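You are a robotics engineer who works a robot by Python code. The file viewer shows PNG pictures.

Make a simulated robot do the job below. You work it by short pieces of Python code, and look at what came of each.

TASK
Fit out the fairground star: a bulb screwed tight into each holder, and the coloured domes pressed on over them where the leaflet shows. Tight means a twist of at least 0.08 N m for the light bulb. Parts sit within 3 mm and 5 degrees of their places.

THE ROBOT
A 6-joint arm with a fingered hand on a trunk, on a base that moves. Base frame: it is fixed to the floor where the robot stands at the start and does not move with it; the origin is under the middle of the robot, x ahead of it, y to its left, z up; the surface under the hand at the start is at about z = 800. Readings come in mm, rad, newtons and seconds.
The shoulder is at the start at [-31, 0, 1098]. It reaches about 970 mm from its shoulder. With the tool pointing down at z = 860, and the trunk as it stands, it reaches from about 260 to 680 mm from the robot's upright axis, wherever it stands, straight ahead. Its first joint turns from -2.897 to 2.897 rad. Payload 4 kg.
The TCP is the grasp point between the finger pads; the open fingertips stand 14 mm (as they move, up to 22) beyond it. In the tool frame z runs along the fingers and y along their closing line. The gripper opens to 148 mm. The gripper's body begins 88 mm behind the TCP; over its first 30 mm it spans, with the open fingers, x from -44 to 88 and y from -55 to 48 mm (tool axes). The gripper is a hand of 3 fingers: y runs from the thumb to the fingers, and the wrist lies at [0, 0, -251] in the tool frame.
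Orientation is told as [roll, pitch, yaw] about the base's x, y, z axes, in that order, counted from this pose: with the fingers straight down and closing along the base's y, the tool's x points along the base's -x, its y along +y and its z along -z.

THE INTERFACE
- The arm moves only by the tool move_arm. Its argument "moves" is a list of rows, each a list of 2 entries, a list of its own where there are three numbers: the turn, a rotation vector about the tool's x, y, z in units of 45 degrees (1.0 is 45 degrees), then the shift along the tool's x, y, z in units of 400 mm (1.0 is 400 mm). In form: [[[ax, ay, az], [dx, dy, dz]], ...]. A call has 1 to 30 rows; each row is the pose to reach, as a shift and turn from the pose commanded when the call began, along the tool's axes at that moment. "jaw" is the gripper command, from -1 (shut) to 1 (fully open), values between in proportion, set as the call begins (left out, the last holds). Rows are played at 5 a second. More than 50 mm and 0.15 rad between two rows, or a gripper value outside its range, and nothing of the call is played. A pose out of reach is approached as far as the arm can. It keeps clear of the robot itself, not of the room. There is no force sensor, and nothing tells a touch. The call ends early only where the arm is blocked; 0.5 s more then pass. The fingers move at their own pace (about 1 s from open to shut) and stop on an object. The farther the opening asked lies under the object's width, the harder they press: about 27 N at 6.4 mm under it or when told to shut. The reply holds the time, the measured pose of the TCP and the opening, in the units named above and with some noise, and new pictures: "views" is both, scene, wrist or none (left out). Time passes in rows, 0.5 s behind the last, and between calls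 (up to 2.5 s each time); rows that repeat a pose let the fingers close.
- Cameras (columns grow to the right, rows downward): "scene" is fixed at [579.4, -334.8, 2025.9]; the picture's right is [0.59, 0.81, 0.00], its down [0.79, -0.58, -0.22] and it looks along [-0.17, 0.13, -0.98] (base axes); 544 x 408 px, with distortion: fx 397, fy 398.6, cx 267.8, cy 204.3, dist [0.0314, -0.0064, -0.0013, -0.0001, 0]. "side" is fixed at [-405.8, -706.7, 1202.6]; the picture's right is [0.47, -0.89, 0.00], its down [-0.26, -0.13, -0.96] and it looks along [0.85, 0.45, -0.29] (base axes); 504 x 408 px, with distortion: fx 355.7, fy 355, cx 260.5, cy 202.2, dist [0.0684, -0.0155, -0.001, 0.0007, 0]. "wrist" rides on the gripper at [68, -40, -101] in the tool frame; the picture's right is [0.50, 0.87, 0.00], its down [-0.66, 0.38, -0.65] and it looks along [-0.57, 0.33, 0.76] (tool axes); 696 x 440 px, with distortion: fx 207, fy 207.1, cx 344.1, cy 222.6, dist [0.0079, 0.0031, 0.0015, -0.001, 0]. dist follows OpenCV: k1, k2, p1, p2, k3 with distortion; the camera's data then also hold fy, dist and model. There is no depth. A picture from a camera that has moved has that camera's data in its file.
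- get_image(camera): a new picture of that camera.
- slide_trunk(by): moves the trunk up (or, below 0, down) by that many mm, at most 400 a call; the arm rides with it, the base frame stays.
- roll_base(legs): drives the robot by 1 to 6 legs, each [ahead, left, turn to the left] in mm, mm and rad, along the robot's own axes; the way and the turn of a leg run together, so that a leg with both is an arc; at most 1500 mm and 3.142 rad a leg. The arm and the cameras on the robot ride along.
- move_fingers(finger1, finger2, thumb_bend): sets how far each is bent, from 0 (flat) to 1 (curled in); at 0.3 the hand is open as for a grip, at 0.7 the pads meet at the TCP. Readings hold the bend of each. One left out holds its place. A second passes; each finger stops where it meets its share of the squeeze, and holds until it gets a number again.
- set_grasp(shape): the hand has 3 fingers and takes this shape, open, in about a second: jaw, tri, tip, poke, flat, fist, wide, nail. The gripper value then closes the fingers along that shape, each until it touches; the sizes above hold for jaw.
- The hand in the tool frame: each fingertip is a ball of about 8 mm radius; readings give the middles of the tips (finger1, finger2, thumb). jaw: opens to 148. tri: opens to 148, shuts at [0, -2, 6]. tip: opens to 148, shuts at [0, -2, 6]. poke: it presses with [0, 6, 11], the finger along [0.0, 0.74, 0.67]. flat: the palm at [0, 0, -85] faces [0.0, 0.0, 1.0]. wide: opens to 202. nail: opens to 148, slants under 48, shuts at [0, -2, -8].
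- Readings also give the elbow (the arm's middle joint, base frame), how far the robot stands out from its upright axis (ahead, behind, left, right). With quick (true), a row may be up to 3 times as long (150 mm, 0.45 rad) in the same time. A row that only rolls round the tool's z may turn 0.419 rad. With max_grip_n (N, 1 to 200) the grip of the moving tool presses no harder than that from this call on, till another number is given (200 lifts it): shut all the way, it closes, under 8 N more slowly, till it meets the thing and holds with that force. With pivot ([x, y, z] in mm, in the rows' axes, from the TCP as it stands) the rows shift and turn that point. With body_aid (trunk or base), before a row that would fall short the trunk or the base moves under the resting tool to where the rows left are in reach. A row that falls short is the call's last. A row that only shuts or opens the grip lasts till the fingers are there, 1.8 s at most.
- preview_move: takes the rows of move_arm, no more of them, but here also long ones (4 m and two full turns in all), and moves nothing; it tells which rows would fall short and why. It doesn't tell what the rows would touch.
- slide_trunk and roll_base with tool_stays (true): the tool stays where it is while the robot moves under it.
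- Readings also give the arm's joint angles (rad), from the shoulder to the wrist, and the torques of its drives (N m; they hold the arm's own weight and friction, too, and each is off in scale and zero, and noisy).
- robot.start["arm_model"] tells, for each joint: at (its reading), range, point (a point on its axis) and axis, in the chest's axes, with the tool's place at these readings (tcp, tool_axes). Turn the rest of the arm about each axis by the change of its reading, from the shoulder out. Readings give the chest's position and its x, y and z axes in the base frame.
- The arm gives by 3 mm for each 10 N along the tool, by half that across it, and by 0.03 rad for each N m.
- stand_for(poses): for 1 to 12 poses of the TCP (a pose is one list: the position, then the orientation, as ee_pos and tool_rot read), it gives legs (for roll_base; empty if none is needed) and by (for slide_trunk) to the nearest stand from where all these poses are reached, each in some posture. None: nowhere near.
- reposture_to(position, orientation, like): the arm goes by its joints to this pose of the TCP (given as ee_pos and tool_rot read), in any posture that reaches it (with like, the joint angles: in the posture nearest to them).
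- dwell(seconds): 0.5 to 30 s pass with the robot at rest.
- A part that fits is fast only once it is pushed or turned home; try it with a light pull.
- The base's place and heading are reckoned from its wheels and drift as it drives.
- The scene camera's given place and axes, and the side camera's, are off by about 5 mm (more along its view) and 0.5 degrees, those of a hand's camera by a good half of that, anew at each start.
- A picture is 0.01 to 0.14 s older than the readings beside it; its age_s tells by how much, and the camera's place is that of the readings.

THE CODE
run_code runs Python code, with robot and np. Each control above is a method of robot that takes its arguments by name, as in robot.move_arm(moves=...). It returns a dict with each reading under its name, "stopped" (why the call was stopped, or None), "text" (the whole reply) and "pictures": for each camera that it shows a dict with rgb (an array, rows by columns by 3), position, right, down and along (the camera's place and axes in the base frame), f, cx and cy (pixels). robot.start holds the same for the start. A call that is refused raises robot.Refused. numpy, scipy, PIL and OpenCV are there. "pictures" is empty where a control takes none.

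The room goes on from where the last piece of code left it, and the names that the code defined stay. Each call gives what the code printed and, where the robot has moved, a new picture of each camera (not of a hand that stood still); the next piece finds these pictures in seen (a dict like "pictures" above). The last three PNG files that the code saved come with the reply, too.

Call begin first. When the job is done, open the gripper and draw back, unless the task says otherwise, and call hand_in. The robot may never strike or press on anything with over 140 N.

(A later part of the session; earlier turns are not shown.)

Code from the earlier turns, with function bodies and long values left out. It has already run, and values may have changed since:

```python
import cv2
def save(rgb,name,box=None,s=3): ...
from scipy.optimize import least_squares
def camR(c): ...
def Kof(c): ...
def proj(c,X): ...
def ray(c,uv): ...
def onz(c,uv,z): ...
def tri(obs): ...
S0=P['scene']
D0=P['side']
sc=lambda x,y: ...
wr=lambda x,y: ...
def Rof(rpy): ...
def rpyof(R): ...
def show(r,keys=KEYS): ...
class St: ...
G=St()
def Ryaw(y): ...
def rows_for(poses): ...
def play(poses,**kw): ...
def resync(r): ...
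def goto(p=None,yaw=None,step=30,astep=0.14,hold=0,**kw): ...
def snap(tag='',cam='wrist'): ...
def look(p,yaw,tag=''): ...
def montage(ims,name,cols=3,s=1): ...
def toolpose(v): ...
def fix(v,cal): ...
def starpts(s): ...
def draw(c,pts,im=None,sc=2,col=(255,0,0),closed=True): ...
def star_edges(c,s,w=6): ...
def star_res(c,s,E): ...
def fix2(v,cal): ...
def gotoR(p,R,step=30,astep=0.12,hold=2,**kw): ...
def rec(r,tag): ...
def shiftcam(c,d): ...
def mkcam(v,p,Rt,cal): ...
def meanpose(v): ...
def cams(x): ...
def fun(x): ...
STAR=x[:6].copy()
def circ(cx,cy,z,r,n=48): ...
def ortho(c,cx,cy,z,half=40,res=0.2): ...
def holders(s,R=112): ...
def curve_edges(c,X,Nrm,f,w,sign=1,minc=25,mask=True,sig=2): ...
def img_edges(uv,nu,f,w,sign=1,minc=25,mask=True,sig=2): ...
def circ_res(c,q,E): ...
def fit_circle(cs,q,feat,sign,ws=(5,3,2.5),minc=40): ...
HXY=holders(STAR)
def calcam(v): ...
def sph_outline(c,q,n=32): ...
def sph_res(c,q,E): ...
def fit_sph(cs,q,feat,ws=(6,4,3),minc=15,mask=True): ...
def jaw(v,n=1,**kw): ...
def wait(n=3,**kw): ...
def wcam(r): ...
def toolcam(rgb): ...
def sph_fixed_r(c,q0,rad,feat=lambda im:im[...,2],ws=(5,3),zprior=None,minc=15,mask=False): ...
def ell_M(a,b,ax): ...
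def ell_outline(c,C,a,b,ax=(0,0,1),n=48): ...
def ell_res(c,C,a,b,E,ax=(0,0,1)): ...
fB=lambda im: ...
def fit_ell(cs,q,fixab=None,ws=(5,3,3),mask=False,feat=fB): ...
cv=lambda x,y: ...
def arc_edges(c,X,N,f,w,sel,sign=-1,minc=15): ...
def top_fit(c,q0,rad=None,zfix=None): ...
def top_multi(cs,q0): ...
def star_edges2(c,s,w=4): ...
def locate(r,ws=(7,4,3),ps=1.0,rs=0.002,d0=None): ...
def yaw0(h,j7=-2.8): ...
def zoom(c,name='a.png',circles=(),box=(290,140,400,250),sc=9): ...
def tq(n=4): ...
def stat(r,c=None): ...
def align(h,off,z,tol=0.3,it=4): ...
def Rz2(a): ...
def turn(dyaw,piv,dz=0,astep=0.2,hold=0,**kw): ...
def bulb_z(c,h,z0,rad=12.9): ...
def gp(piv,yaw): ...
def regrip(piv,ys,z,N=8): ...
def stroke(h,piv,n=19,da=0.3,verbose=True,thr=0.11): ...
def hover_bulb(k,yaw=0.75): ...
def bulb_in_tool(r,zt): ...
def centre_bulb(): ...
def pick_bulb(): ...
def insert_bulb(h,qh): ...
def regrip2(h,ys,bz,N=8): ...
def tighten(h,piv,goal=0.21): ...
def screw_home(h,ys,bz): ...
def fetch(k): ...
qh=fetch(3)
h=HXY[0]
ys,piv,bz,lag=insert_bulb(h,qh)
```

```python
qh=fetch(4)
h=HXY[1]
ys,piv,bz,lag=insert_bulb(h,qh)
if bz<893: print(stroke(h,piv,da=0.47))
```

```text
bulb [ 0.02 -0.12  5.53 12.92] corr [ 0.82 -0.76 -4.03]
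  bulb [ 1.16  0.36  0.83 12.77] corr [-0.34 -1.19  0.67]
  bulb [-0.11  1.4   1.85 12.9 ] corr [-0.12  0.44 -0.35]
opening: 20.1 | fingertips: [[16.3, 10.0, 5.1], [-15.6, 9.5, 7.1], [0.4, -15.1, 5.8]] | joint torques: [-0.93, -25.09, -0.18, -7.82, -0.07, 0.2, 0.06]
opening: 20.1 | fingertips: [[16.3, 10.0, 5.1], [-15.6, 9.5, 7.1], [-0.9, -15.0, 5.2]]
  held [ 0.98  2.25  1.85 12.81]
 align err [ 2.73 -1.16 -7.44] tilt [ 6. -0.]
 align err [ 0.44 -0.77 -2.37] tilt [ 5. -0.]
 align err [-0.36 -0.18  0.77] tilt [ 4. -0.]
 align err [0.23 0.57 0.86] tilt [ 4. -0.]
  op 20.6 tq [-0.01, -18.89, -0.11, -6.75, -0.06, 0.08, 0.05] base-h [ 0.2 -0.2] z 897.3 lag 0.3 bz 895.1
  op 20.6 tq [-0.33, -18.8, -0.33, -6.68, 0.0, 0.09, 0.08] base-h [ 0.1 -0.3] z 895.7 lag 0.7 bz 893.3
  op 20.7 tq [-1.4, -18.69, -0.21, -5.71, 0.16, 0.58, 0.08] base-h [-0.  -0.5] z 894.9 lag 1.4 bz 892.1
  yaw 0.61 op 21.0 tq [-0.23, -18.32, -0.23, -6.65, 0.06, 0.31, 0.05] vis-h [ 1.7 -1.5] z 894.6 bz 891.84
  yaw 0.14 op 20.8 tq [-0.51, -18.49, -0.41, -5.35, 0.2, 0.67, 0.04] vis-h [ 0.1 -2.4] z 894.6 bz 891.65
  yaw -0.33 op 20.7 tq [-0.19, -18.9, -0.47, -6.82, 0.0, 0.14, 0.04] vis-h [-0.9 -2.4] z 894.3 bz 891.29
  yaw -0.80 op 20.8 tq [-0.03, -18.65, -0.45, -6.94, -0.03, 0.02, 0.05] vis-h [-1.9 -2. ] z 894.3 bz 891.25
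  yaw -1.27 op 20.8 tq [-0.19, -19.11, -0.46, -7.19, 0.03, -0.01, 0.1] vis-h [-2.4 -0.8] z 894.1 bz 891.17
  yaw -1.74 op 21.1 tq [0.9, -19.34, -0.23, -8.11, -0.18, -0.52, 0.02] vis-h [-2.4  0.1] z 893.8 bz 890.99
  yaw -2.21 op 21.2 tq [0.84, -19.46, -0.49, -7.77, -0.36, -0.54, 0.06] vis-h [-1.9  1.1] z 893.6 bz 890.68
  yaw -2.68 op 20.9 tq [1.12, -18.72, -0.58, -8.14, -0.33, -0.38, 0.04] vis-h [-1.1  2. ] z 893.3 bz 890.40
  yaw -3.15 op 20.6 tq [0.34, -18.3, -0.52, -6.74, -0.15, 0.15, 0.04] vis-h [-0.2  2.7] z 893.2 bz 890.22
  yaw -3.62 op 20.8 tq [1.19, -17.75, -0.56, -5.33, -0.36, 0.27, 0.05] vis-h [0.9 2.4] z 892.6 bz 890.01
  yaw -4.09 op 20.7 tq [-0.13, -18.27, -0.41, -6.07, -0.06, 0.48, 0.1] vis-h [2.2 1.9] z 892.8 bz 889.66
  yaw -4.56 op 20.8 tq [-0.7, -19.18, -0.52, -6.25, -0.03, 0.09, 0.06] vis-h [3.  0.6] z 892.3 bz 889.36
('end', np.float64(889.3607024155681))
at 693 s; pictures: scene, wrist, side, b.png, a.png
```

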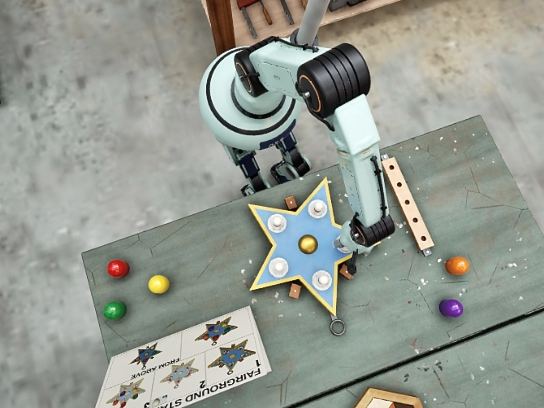

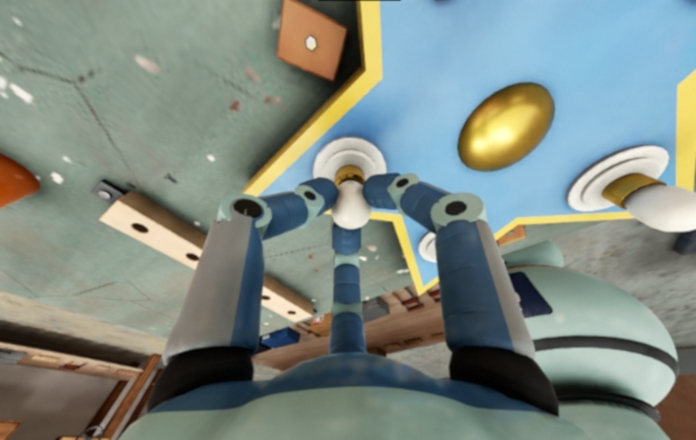

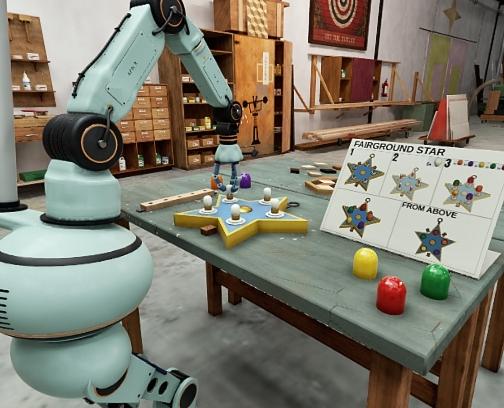

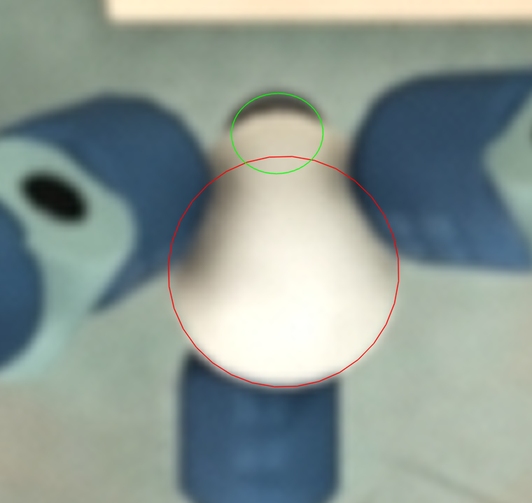

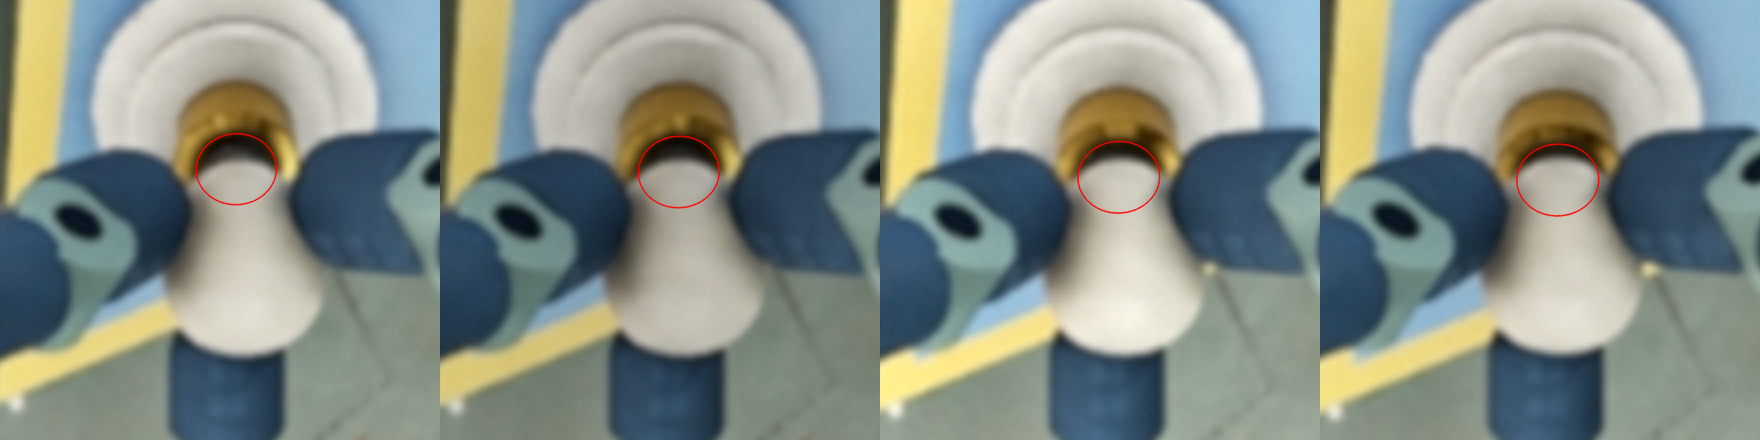

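```python
print(screw_home(h,ys,889.5))
```

```text
regrip: bz 889.57 err [ 0.72  0.2  -0.03] op 20.8 tq [-0.22, -18.8, -0.49, -6.74, -0.03, 0.17, 0.04]
end 886.8834814002623
regrip: bz 887.03 err [-0.   -0.35 -0.52] op 18.9 tq [0.18, -18.62, -0.52, -6.1, -0.15, 0.43, 0.06]
end 884.431328637217
regrip: bz 884.62 err [ 0.35 -0.07 -0.47] op 22.6 tq [0.16, -18.97, -0.46, -6.73, -0.11, 0.01, 0.0]
  yaw 0.88 op 22.6 tq [0.3, -17.92, -0.5, -6.2, -0.17, 0.27, 0.07] vis-h [0.4 0. ] z 886.2 bz 884.42
  yaw 0.68 op 23.4 tq [0.54, -18.8, -0.32, -6.74, -0.28, 0.1, 0.05] vis-h [ 0.6 -0.2] z 886.1 bz 884.27
  yaw 0.48 op 23.6 tq [1.18, -18.54, -0.58, -5.72, -0.41, 0.49, 0.06] vis-h [ 0.2 -0.7] z 886.1 bz 884.12
  yaw 0.28 op 23.5 tq [0.78, -18.97, -0.23, -6.39, -0.24, 0.21, 0.03] vis-h [ 0.2 -0.7] z 886.0 bz 884.10
  yaw 0.08 op 22.6 tq [0.26, -19.04, -0.37, -6.3, -0.15, 0.2, 0.08] vis-h [ 0.2 -0.8] z 886.3 bz 884.11
  yaw -0.12 op 23.3 tq [1.35, -18.14, -0.28, -5.62, -0.38, 0.39, 0.12] vis-h [-0.2 -1.2] z 885.8 bz 883.87
  yaw -0.32 op 22.5 tq [0.55, -18.53, -0.38, -6.16, -0.19, 0.22, 0.02] vis-h [-0.1 -0.8] z 886.0 bz 883.80
  yaw -0.52 op 23.3 tq [0.13, -18.79, -0.04, -5.97, -0.02, 0.24, 0.09] vis-h [-0.1 -1. ] z 886.1 bz 883.97
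  yaw -0.72 op 22.1 tq [-0.01, -18.56, -0.14, -6.28, -0.04, 0.37, 0.03] vis-h [-0.2 -0.7] z 886.1 bz 883.66
  yaw -0.92 op 22.7 tq [0.1, -18.2, -0.18, -5.71, 0.27, 0.72, 0.12] vis-h [-0.7 -0.6] z 886.1 bz 883.97
  yaw -1.12 op 22.7 tq [-0.86, -18.57, -0.2, -4.78, 0.23, 0.82, 0.14] vis-h [-0.7 -0.4] z 885.9 bz 883.70
   mean [ -0.55 -17.99  -0.38  -5.04   0.28   1.02   0.17]
tight 883.7033357862198
tight [0.198, 0.216, 0.223]
released; free tq [  0.04 -18.78  -0.4   -6.62  -0.06   0.15   0.04] bz 883.8849498970505
True
at 777 s; pictures: scene, wrist, side
```

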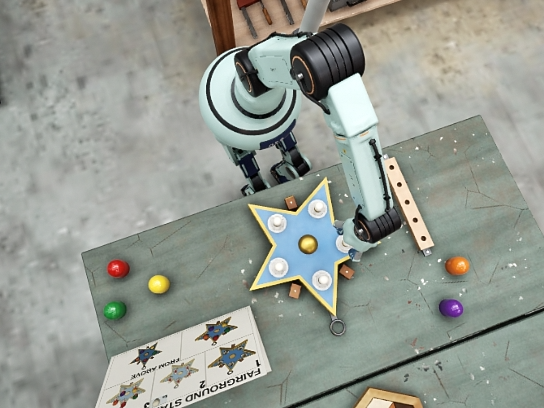

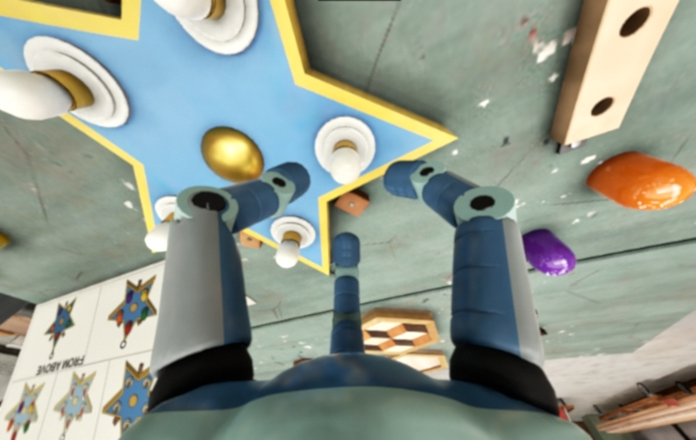

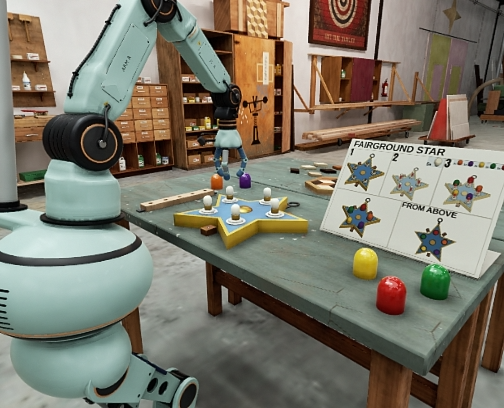

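```python
goto([560,-100,1000],-0.8); jaw(1,1)
r=goto([420,-330,1060],-1.6,hold=2,views='wrist'); print(r['text'])
c=wcam(r); save(c['rgb'],'a.png',(170,0,530,360),3.5)
r=goto([500,0,1000],-0.8,hold=2,views='both'); print(r['text'])
save(r['pictures']['scene']['rgb'],'b.png',(150,0,400,220),5)
```

```text
clock: 781.6
ee_pos: [417.6, -332.5, 1062.3]
tool_rot: [0.001, 0.003, -1.603]
opening: 148.1
shape: tri
bend: [0.3, 0.3, 0.3]
fingertips: [[70.9, 41.2, 6.0], [-71.2, 40.7, 5.9], [0.1, -81.6, 6.2]]
joint angles: [0.892, 0.152, 0.0, 1.834, 0.143, 1.063, -0.923]
joint torques: [0.7, -14.49, -0.36, -7.87, -0.14, 0.04, 0.11]
elbow: [227.1, -74.0, 1446.3]
joints allow a turn about the tool's z of: [3.84, -2.094]
trunk travel left (down, up): [-250.0, 67.0]
robot x, y, heading: [143.4, 1.8, -0.003]
stands out: [329.0, 293.0, 356.0, 415.0]
chest position: [82.3, 0.7, 1103.0]
chest axes: [[0.988, -0.0021, -0.1542], [0.0021, 1.0, -0.0002], [0.1542, -0.0001, 0.988]]
clock: 784.8
ee_pos: [499.2, 0.6, 1001.8]
tool_rot: [-0.002, -0.006, -0.798]
opening: 148.1
shape: tri
bend: [0.3, 0.3, 0.3]
fingertips: [[70.9, 41.2, 6.0], [-71.2, 40.7, 5.9], [0.1, -81.6, 6.2]]
joint angles: [-0.003, 0.03, 0.0, 2.129, -0.007, 0.824, -0.768]
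joint torques: [0.03, -12.5, -0.36, -7.14, 0.01, 0.11, 0.0]
elbow: [218.2, -1.7, 1460.8]
joints allow a turn about the tool's z of: [3.665, -2.094]
trunk travel left (down, up): [-250.0, 67.0]
robot x, y, heading: [143.4, 1.7, -0.003]
stands out: [447.0, 293.0, 356.0, 260.0]
chest position: [82.3, 0.5, 1103.0]
chest axes: [[0.988, -0.0021, -0.1542], [0.0022, 1.0, -0.0001], [0.1542, -0.0003, 0.988]]
at 785 s; pictures: scene, wrist, side, a.png, b.png
```

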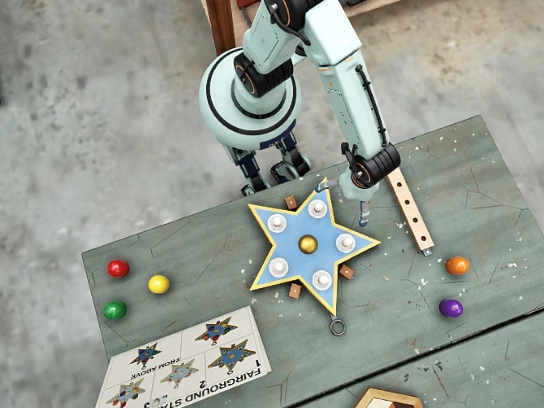

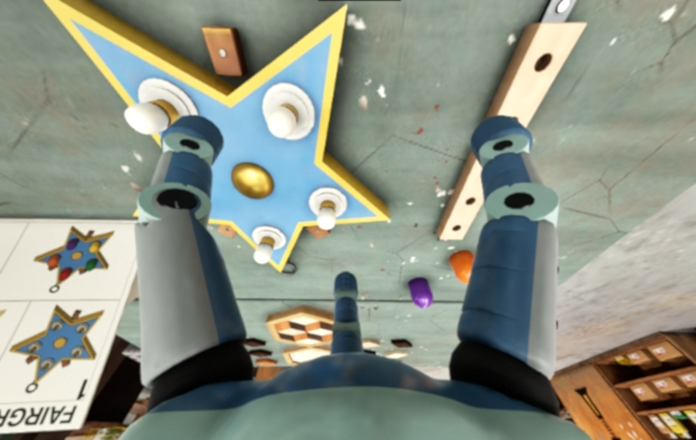

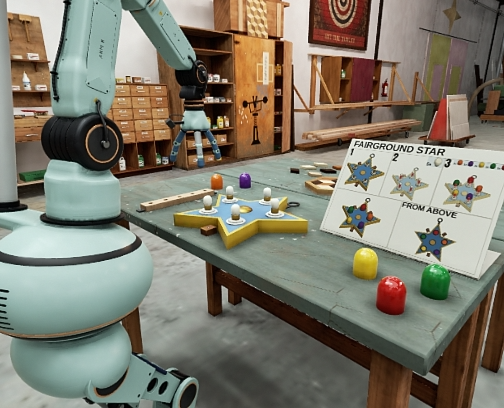

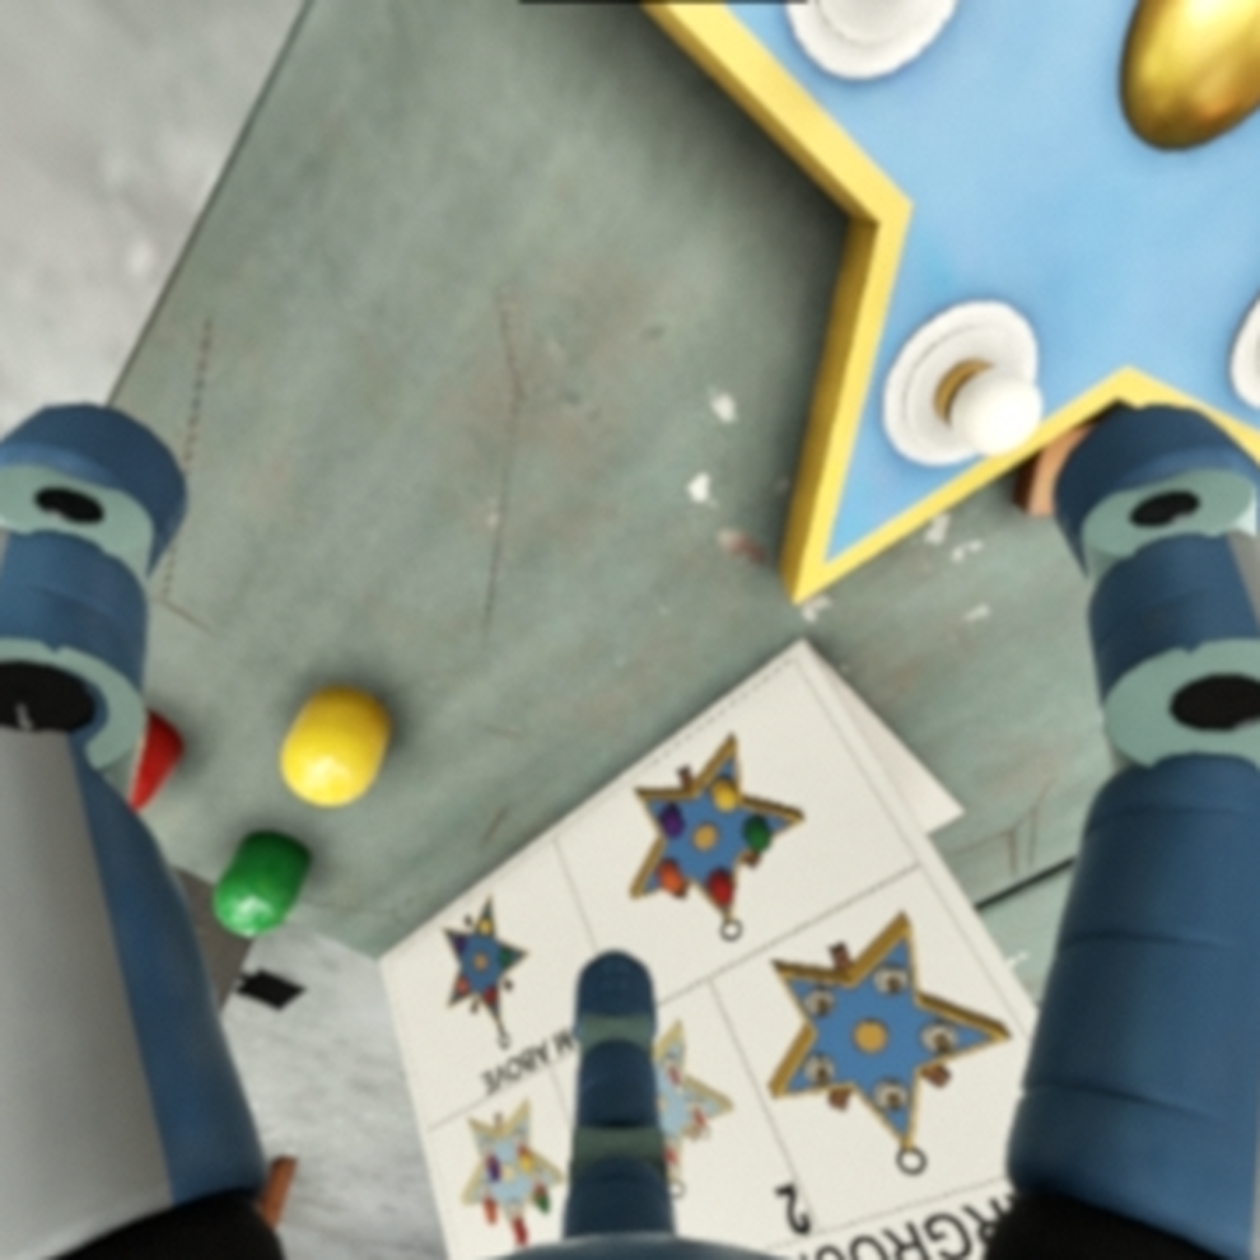

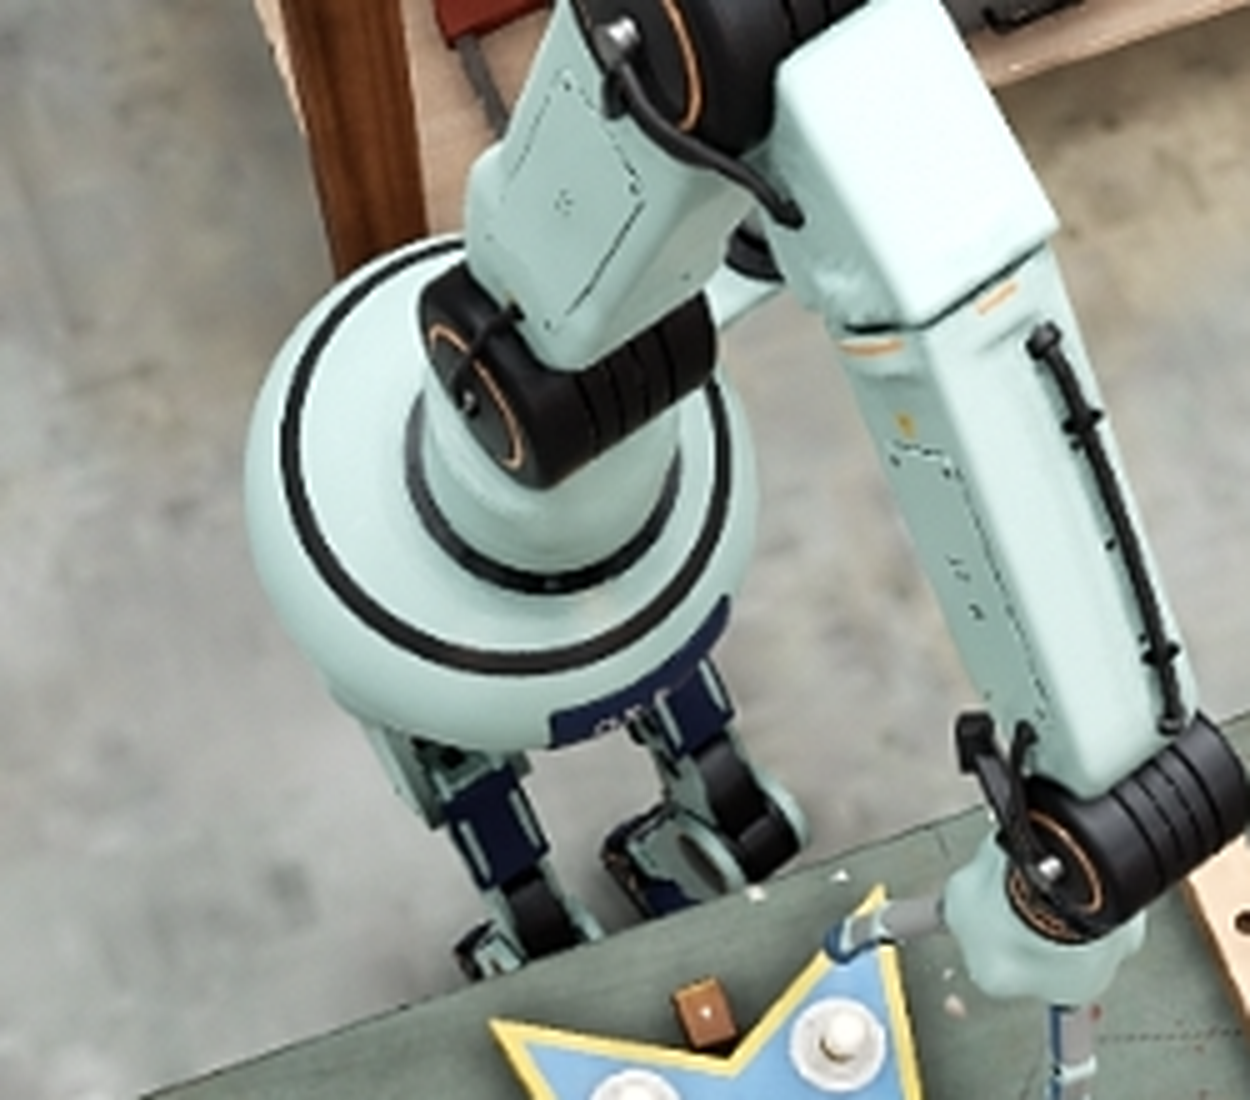

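```python
Sc=seen['scene']; Sd=seen['side']
save(Sd['rgb'],'a.png',(0,180,220,408),5)
pS=np.array([(245,490),(759,490),(540,750),(330,690),(270,360),(340,270),(700,665),(430,740)])/5+[150,0]-0.4
pD=np.array([(153,266),(148,247),(135,233),(146,291),(128,313),(100,330),(60,338)],float)
f=lambda q: np.r_[ell_res(Sc,q[:3],q[3],q[4],pS),ell_res(Sd,q[:3],q[3],q[4],pD)]
o=least_squares(f,[50,0,800,170,130]); print(o.x,o.fun)
nT=np.array([np.cos(STAR[2]),np.sin(STAR[2])]); tT=np.array([-nT[1],nT[0]])
NT=lambda p: np.array([np.dot(p[:2],nT),np.dot(p[:2],tT)]).round(1)
NTi=lambda n,t: n*nT+t*tT
cw=wcam(G.last)
print('edge',[NT(p) for p in onz(S0,[(205/2.5,633/2.5),(1200/2.5,288/2.5)],801)])
print('edge wrist',[NT(p) for p in onz(c,[(170+310/3.5,0),(170+108/3.5,403/3.5)],801)])
print('legs',[NT(p) for p in onz(D0,[(335/2.5,903/2.5),(316/2.5,893/2.5),(357/2.5,893/2.5),(537/2.5,788/2.5)],0)])
print('base',NT([143.4,1.7]))
for nm,a,b in [('red',(145,416),(407,800)),('yel',(267,463),(277,660)),('grn',(135,541),(628,745))]:
    X,e=tri([(S0,sc(*a)),(D0,(310+b[0]/5,130+b[1]/5))]); print(nm,X,NT(X),e)
for nm,a,b in [('org',(1162,406),(678,215)),('pur',(1143,534),(876,207))]:
    X,e=tri([(S0,sc(*a)),(D0,(120+b[0]/7,150+b[1]/7))]); print(nm,X,NT(X),e)
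X,e=tri([(S0,sc(603,722)),(D0,(310+213/5,130+44/5))]); print('leaf top',X,NT(X),e, 'leaf foot',NT([579,-396]),NT([452,-807]))
```

```text
[ 36.49  -7.95 818.94 174.03 105.85] [-4.96 -4.99  6.87  4.88  0.34  6.16  4.16  4.8  -7.35 -4.46  0.74 -4.8   1.17  3.03 -5.59]
edge [array([ 349.6, -648.1]), array([346.4, 696.1])]
edge wrist [array([ 342.9, -185.8]), array([ 342.7, -362.6])]
legs [array([403.2, 614.7]), array([391. , 665.7]), array([444.1, 609.3]), array([888.8, 626.7])]
base [136.8  43.2]
red [ 260.29 -645.55  838.37] [ 436.2 -542.4] [array([ 0.7, -0.6]), array([ 1.3, -0. ])]
yel [ 368.08 -574.71  834.14] [ 518.8 -443.4] [array([ 0.7, -0.8]), array([ 1.3, -0. ])]
grn [ 355.26 -716.65  835.07] [ 547.7 -583. ] [array([ 0.5, -0.4]), array([ 1. , -0.1])]
org [841.62 160.98 845.11] [758.9 397.9] [array([ 0.2, -0.6]), array([0.4, 0.1])]
pur [920.68  65.02 844.51] [862.4 329. ] [array([ 0.3, -0.6]), array([0.4, 0.1])]
leaf top [ 720.32 -433.62 1069.5 ] [ 815.1 -206.3] [array([-1.2,  1.6]), array([-1.4,  0.1])] leaf foot [ 668.9 -211.3] [ 666.4 -641.4]
at 785 s; pictures: a.png
```

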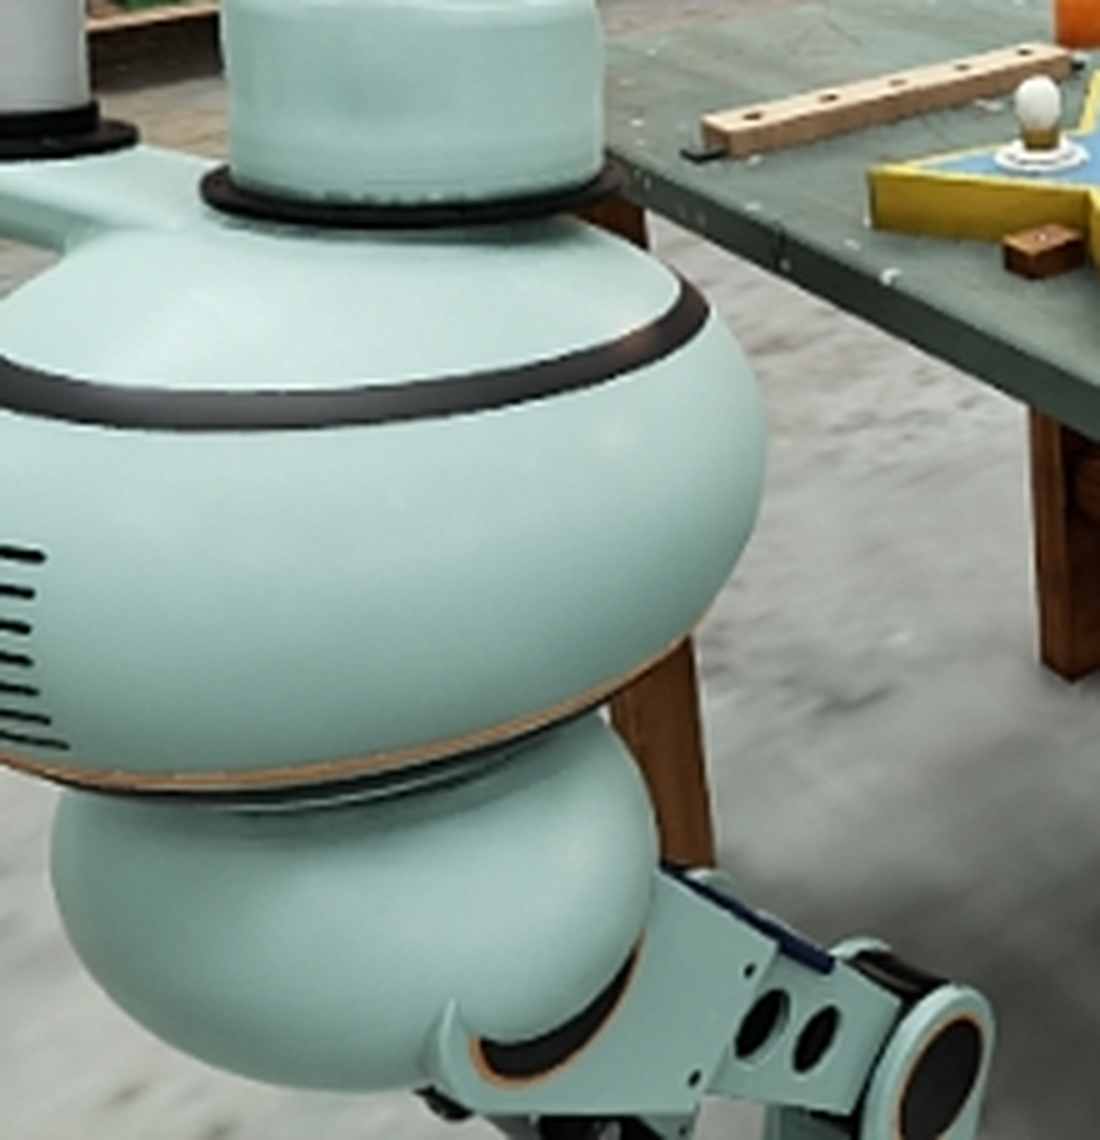

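```python
def drive(n,t,head):
    b=G.last['robot x, y, heading']; d=NTi(n,t)-b[:2]; d=Rz2(-b[2])@d; legs=[]
    if np.linalg.norm(d)>3: legs.append([float(d[0]),float(d[1]),0.])
    if abs(head-b[2])>0.02: legs.append([0.,0.,float(head-b[2])])
    r=robot.roll_base(legs=legs); r2=robot.dwell(seconds=1); resync(r2); G.R0=G.R.copy()
    b=r2['robot x, y, heading']; print('base',b,NT(b),r['stopped'],r2['ee_pos'],r2['tool_rot']); return r
drive(140,235,-0.25)
r=wait(2,views='wrist'); c=locate(r,ws=(14,10,7,4,3),ps=10,rs=0.02); print(c['d'][:3],c['d'][3:]*1000,c['n'],c['err'])
```

```text
base [202.0, 182.9, -0.256] [140.3 233.6] None [544.8, 92.5, 1003.1] [0.0, -0.004, -1.054]
[-0.1  -0.06  0.09] [-0.49 -1.04  3.75] 161 0.03319468882910859
at 789 s; pictures: scene, wrist, side
```

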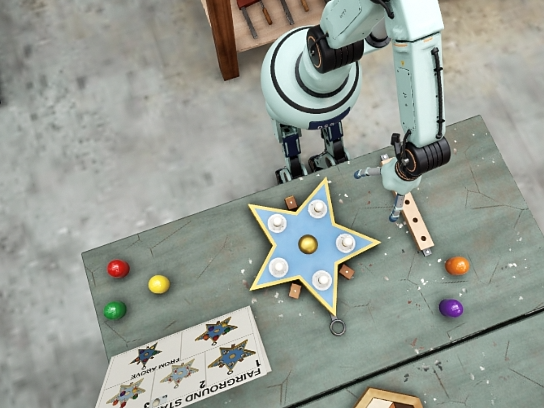

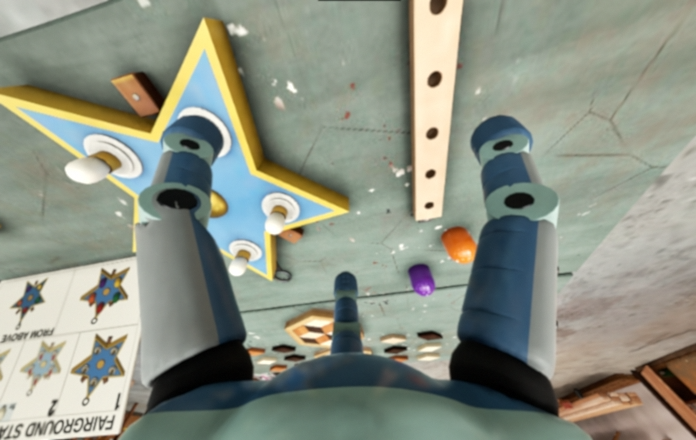

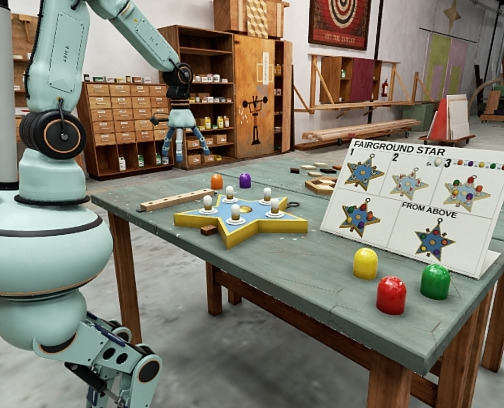

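```python
drive(212,235,-0.256)
r=wait(2,views='wrist'); c=locate(r,ws=(14,10,7,4,3),ps=10,rs=0.02); print(c['d'][:3],c['d'][3:]*1000,c['n'],c['err'])
def prev(poses):
    return robot.preview_move(moves=rows_for([(np.array(p,float),Ryaw(y)) for p,y in poses]))['text']
print(prev([([842,164,950],-0.8),([842,164,835],-0.8),([921,67,950],-0.8),([921,67,835],-0.8),([921,67,980],-0.8),([537,-259,990],-1.2),([429,-183,990],-1.2),([429,-183,875],-1.2)]))
```

```text
base [263.8, 163.2, -0.257] [205.2 232.6] None [612.8, 75.4, 1002.2] [0.0, -0.004, -1.052]
[-0.06 -1.03  0.74] [ 0.62 -0.77  2.38] 143 0.027562289035258536
every row is in reach
fingertips at the last pose, as now bent (base frame): [[441.0, -103.0, 870.0], [492.0, -235.0, 870.0], [352.0, -214.0, 870.0]]
at 792 s; pictures: scene, wrist, side
```

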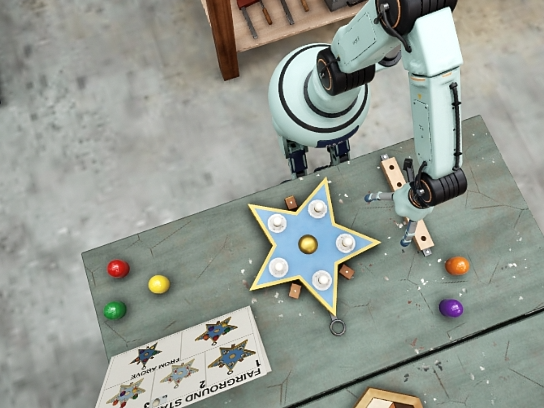

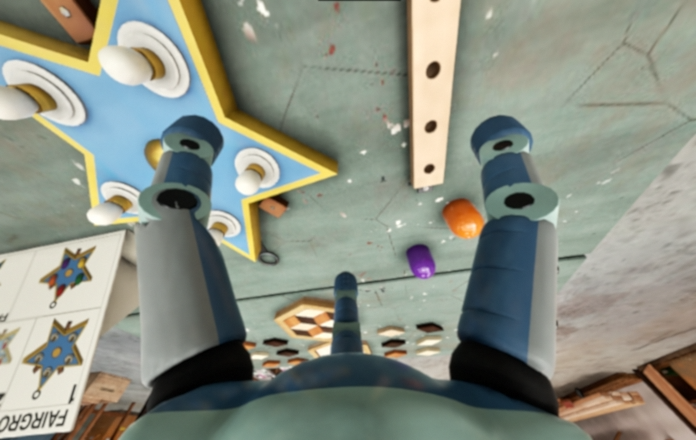

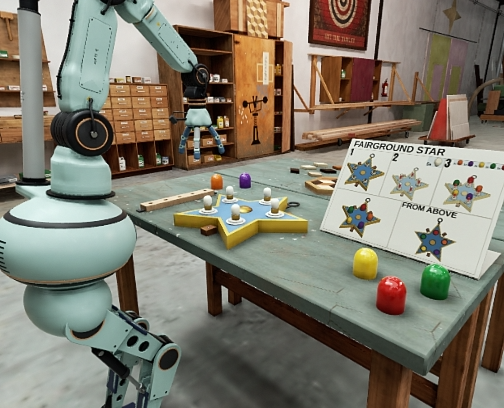

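```python
goto([780,164,960],-0.8)
DV=[]
r=goto([780,164,905],-0.6,hold=4,views='wrist'); DV.append(wcam(r)); show(r)
for y in (0.6,-0.9,-2.4,-3.9):
    r=goto([843,164,905],y,astep=0.14 if y>0 else 0.35,hold=4,views='wrist'); DV.append(wcam(r)); show(r)
montage([cv2.resize(c['rgb'][90:270,255:435],None,fx=3,fy=3,interpolation=cv2.INTER_CUBIC) for c in DV],'a.png',3,1)
```

```text
clock: 795.3 | ee_pos: [781.0, 164.0, 904.5] | tool_rot: [-0.003, 0.001, -0.6] | opening: 148.0 | bend: [0.3, 0.3, 0.3] | joint angles: [-0.248, 0.534, 0.0, 1.641, -0.056, 0.82, -0.944] | joint torques: [-0.76, -21.1, -0.15, -7.42, -0.04, 0.13, 0.09] | robot x, y, heading: [263.8, 163.2, -0.257] | stopped: None
clock: 798.0 | ee_pos: [842.1, 163.7, 905.9] | tool_rot: [0.0, 0.005, 0.596] | opening: 148.0 | bend: [0.3, 0.3, 0.3] | joint angles: [-0.25, 0.675, 0.0, 1.36, -0.051, 0.962, -2.15] | joint torques: [-0.81, -23.62, -0.49, -7.43, -0.11, 0.04, 0.1] | robot x, y, heading: [263.8, 163.2, -0.257] | stopped: None
clock: 799.9 | ee_pos: [841.8, 162.5, 904.2] | tool_rot: [-0.001, -0.002, -0.902] | opening: 148.0 | bend: [0.3, 0.3, 0.3] | joint angles: [-0.248, 0.675, 0.0, 1.36, -0.049, 0.958, -0.654] | joint torques: [-0.88, -23.5, -0.15, -7.63, -0.03, 0.19, -0.03] | robot x, y, heading: [263.8, 163.2, -0.257] | stopped: None
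clock: 801.8 | ee_pos: [842.5, 163.0, 905.6] | tool_rot: [0.001, -0.003, -2.404] | opening: 148.0 | bend: [0.3, 0.3, 0.3] | joint angles: [-0.248, 0.675, 0.0, 1.361, -0.049, 0.956, 0.85] | joint torques: [-0.97, -23.36, -0.35, -7.75, -0.04, 0.1, -0.03] | robot x, y, heading: [263.8, 163.2, -0.257] | stopped: None
clock: 803.7 | ee_pos: [842.3, 163.5, 905.8] | tool_rot: [-0.001, 0.001, 2.383] | opening: 148.0 | bend: [0.3, 0.3, 0.3] | joint angles: [-0.248, 0.674, 0.0, 1.363, -0.047, 0.955, 2.344] | joint torques: [-0.96, -23.32, -0.28, -7.77, -0.04, 0.07, 0.02] | robot x, y, heading: [263.8, 163.2, -0.257] | stopped: None
at 804 s; pictures: scene, wrist, side, a.png
```

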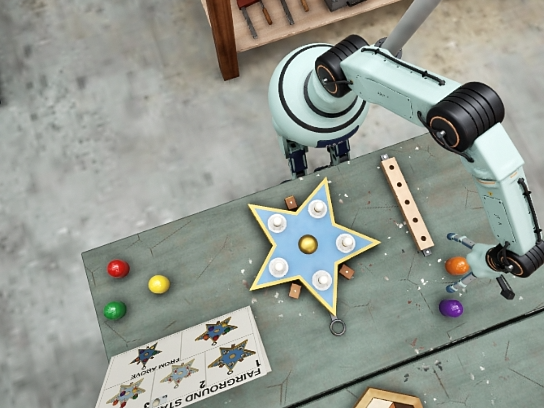

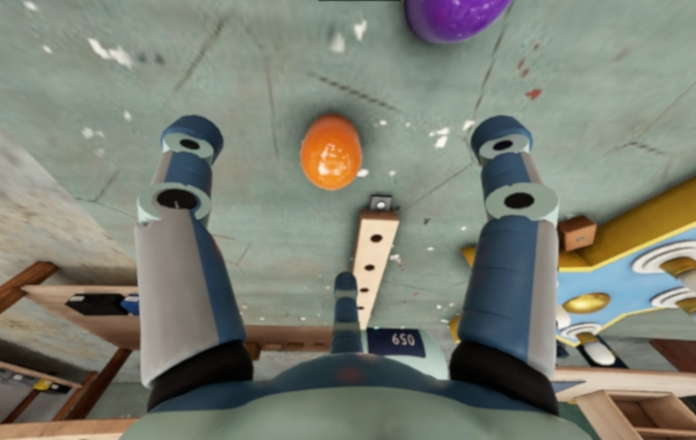

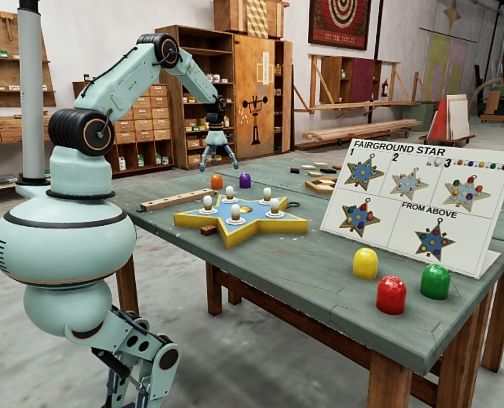

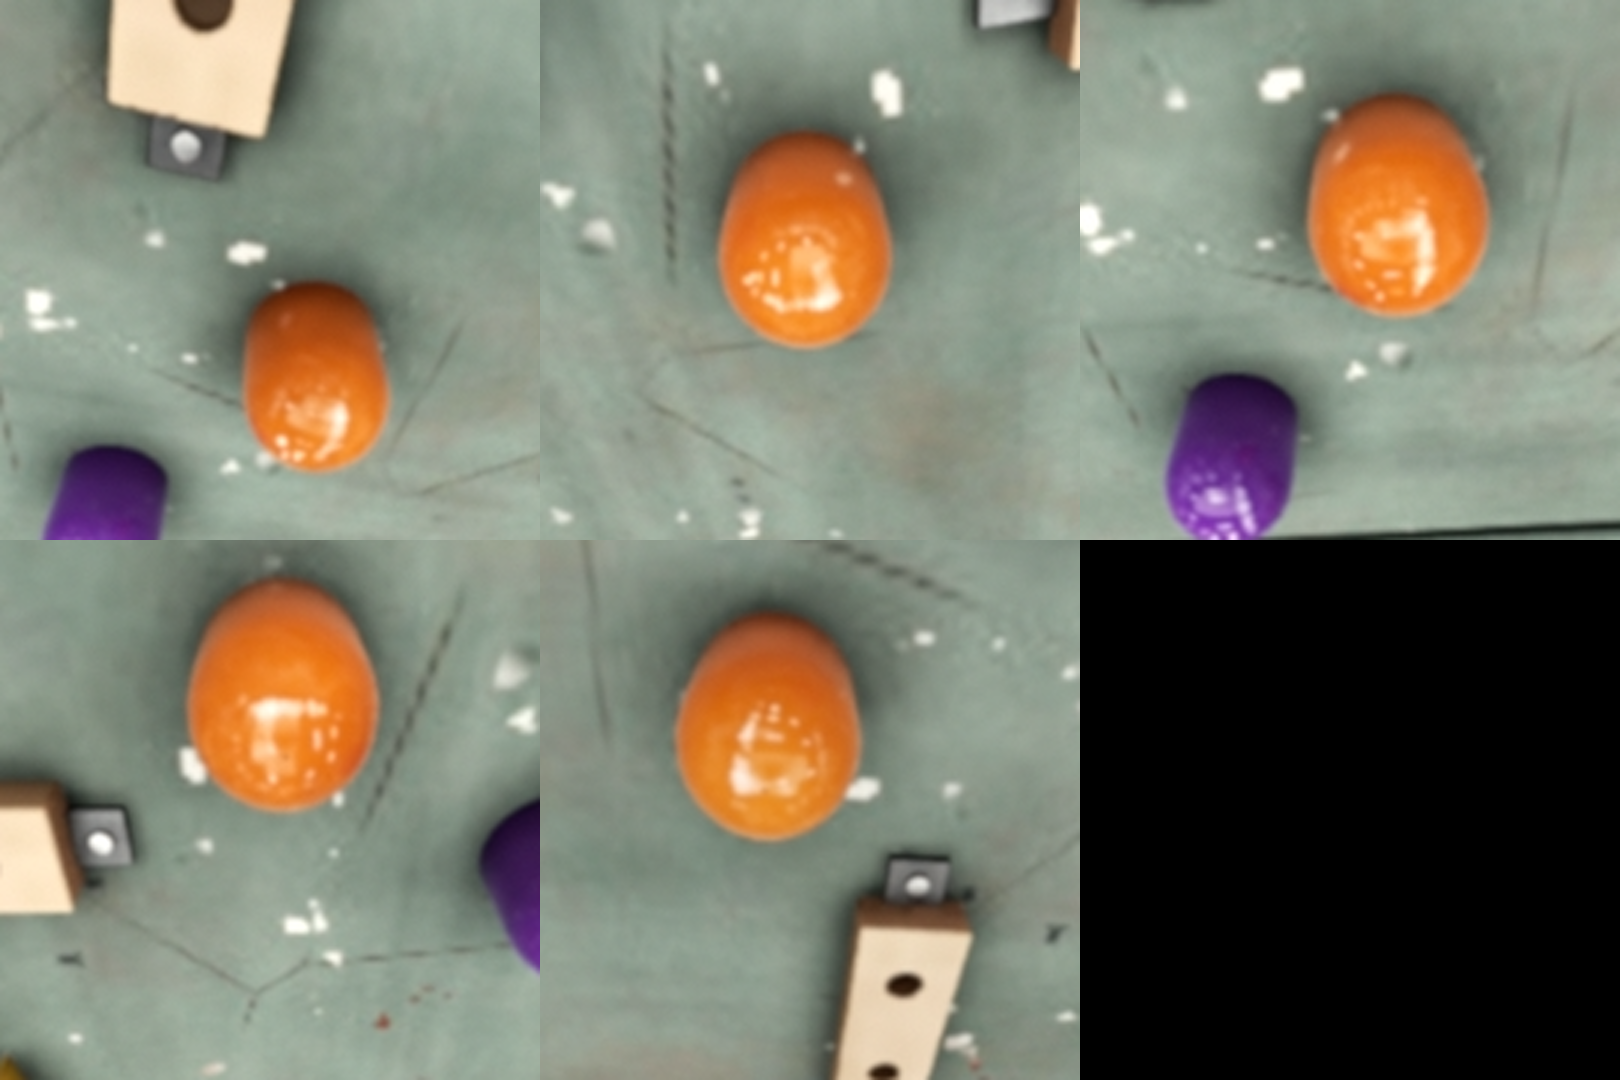

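```python
def dome_pts(B,ax,R,H,n=40):
    ax=np.array(ax,float); ax/=np.linalg.norm(ax); a=np.cross(ax,[1,0,0]);a/=np.linalg.norm(a);b=np.cross(ax,a)
    t=np.arange(n)*2*np.pi/n; ring=np.cos(t)[:,None]*a+np.sin(t)[:,None]*b
    P=[B+R*ring]
    for ph in np.linspace(0,np.pi/2,14): P.append(B+ax*(H+R*np.sin(ph))+R*np.cos(ph)*ring)
    return np.vstack(P)
def dome_outline(c,B,ax,R,H,n=90):
    uv=proj(c,dome_pts(B,ax,R,H,72)); hull=cv2.convexHull(uv.astype(np.float32)).reshape(-1,2).astype(float)
    hull=np.vstack([hull,hull[:1]]); s=np.r_[0,np.cumsum(np.linalg.norm(np.diff(hull,axis=0),axis=1))]
    ss=np.arange(n)*s[-1]/n; u=np.c_[np.interp(ss,s,hull[:,0]),np.interp(ss,s,hull[:,1])]
    T=np.roll(u,-1,0)-np.roll(u,1,0); T/=np.linalg.norm(T,axis=1)[:,None]; nu=np.c_[T[:,1],-T[:,0]]
    nu*=np.sign(((u-u.mean(0))*nu).sum(1))[:,None]
    return u,nu
FEAT={'org':lambda im:im[...,0]-0.5*im[...,1]-0.5*im[...,2],'red':lambda im:im[...,0]-0.7*im[...,1]-0.3*im[...,2],
      'yel':lambda im:0.5*im[...,0]+0.5*im[...,1]-im[...,2],'grn':lambda im:im[...,1]-0.7*im[...,0]-0.3*im[...,2],'pur':lambda im:0.5*im[...,0]+0.5*im[...,2]-im[...,1]}
def dome_planes(c,B,ax,R,H,col,w,mask=None,minc=15):
    u,nu=dome_outline(c,B,ax,R,H); f=FEAT[col](c['rgb'].astype(float)); N=[];EE=[]
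    for a,m in zip(u,nu):
        if mask is not None and mask(a): continue
        e=img_edges(a[None],m[None],f,w,-1,minc,False)
        if len(e)==0: continue
        d=ray(c,[e[0],e[0]+[-m[1],m[0]],e[0]+m]); n=np.cross(d[0],d[1]); n/=np.linalg.norm(n); n*=np.sign(n@(d[2]-d[0])); N.append(n); EE.append(e[0])
    return np.array(N).reshape(-1,3),np.array(EE)
def dome_res(c,N,B,ax,R,H):
    ax=np.array(ax,float); ax=ax/np.linalg.norm(ax); na=N@ax
    return N@(B-c['position'])+np.maximum(R*np.sqrt(1-na**2),H*na+R)
def fit_dome(cs,q,col,free=(0,1,2,3,4),ws=(10,6,3,3)):
    q=np.array(q,float); free=list(free)
    for w in ws:
        NN=[dome_planes(c,q[:3],(0,0,1),q[3],q[4],col,w)[0] for c in cs]
        def f(x):
            p=q.copy(); p[free]=x; return np.concatenate([dome_res(c,N,p[:3],(0,0,1),p[3],p[4]) for c,N in zip(cs,NN)])
        o=least_squares(f,q[free],loss='soft_l1',f_scale=0.4); q[free]=o.x
    return q,len(o.fun),np.median(np.abs(o.fun))
def draw_dome(c,B,ax,R,H,sc=4,im=None,col=(0,255,255)):
    if im is None: im=cv2.resize(c['rgb'],None,fx=sc,fy=sc,interpolation=cv2.INTER_CUBIC)
    u,_=dome_outline(c,np.array(B,float),ax,R,H); cv2.polylines(im,[(((u+.5)*sc-.5)*16).astype(np.int32)],True,col,1,cv2.LINE_AA,4); return im
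q,n,e=fit_dome(DV,[848,172,801,24,36],'org'); print(q,n,e)
q2,n,e=fit_dome(DV,[848,172,801,24,36],'org',free=(0,1,3,4)); print(q2,n,e)
for c in DV: print(fit_dome([c],q,'org',free=(0,1)))
montage([draw_dome(c,q[:3],(0,0,1),q[3],q[4])[90*4:260*4,280*4:410*4] for c in DV[:3]],'a.png',3,1)
```

```text
[849.61 174.57 801.41  25.46  37.61] 450 0.4096108352877863
[849.61 174.58 801.    25.41  38.11] 450 0.41537466118572475
(array([849.39, 175.01, 801.41,  25.46,  37.61]), 90, np.float64(0.13604931410340804))
(array([850.14, 174.8 , 801.41,  25.46,  37.61]), 90, np.float64(0.15203412882848788))
(array([848.49, 175.11, 801.41,  25.46,  37.61]), 90, np.float64(0.20426848302671985))
(array([849.94, 174.13, 801.41,  25.46,  37.61]), 90, np.float64(0.10102137190751925))
(array([849.23, 174.13, 801.41,  25.46,  37.61]), 90, np.float64(0.12197027580855213))
at 804 s; pictures: a.png
```

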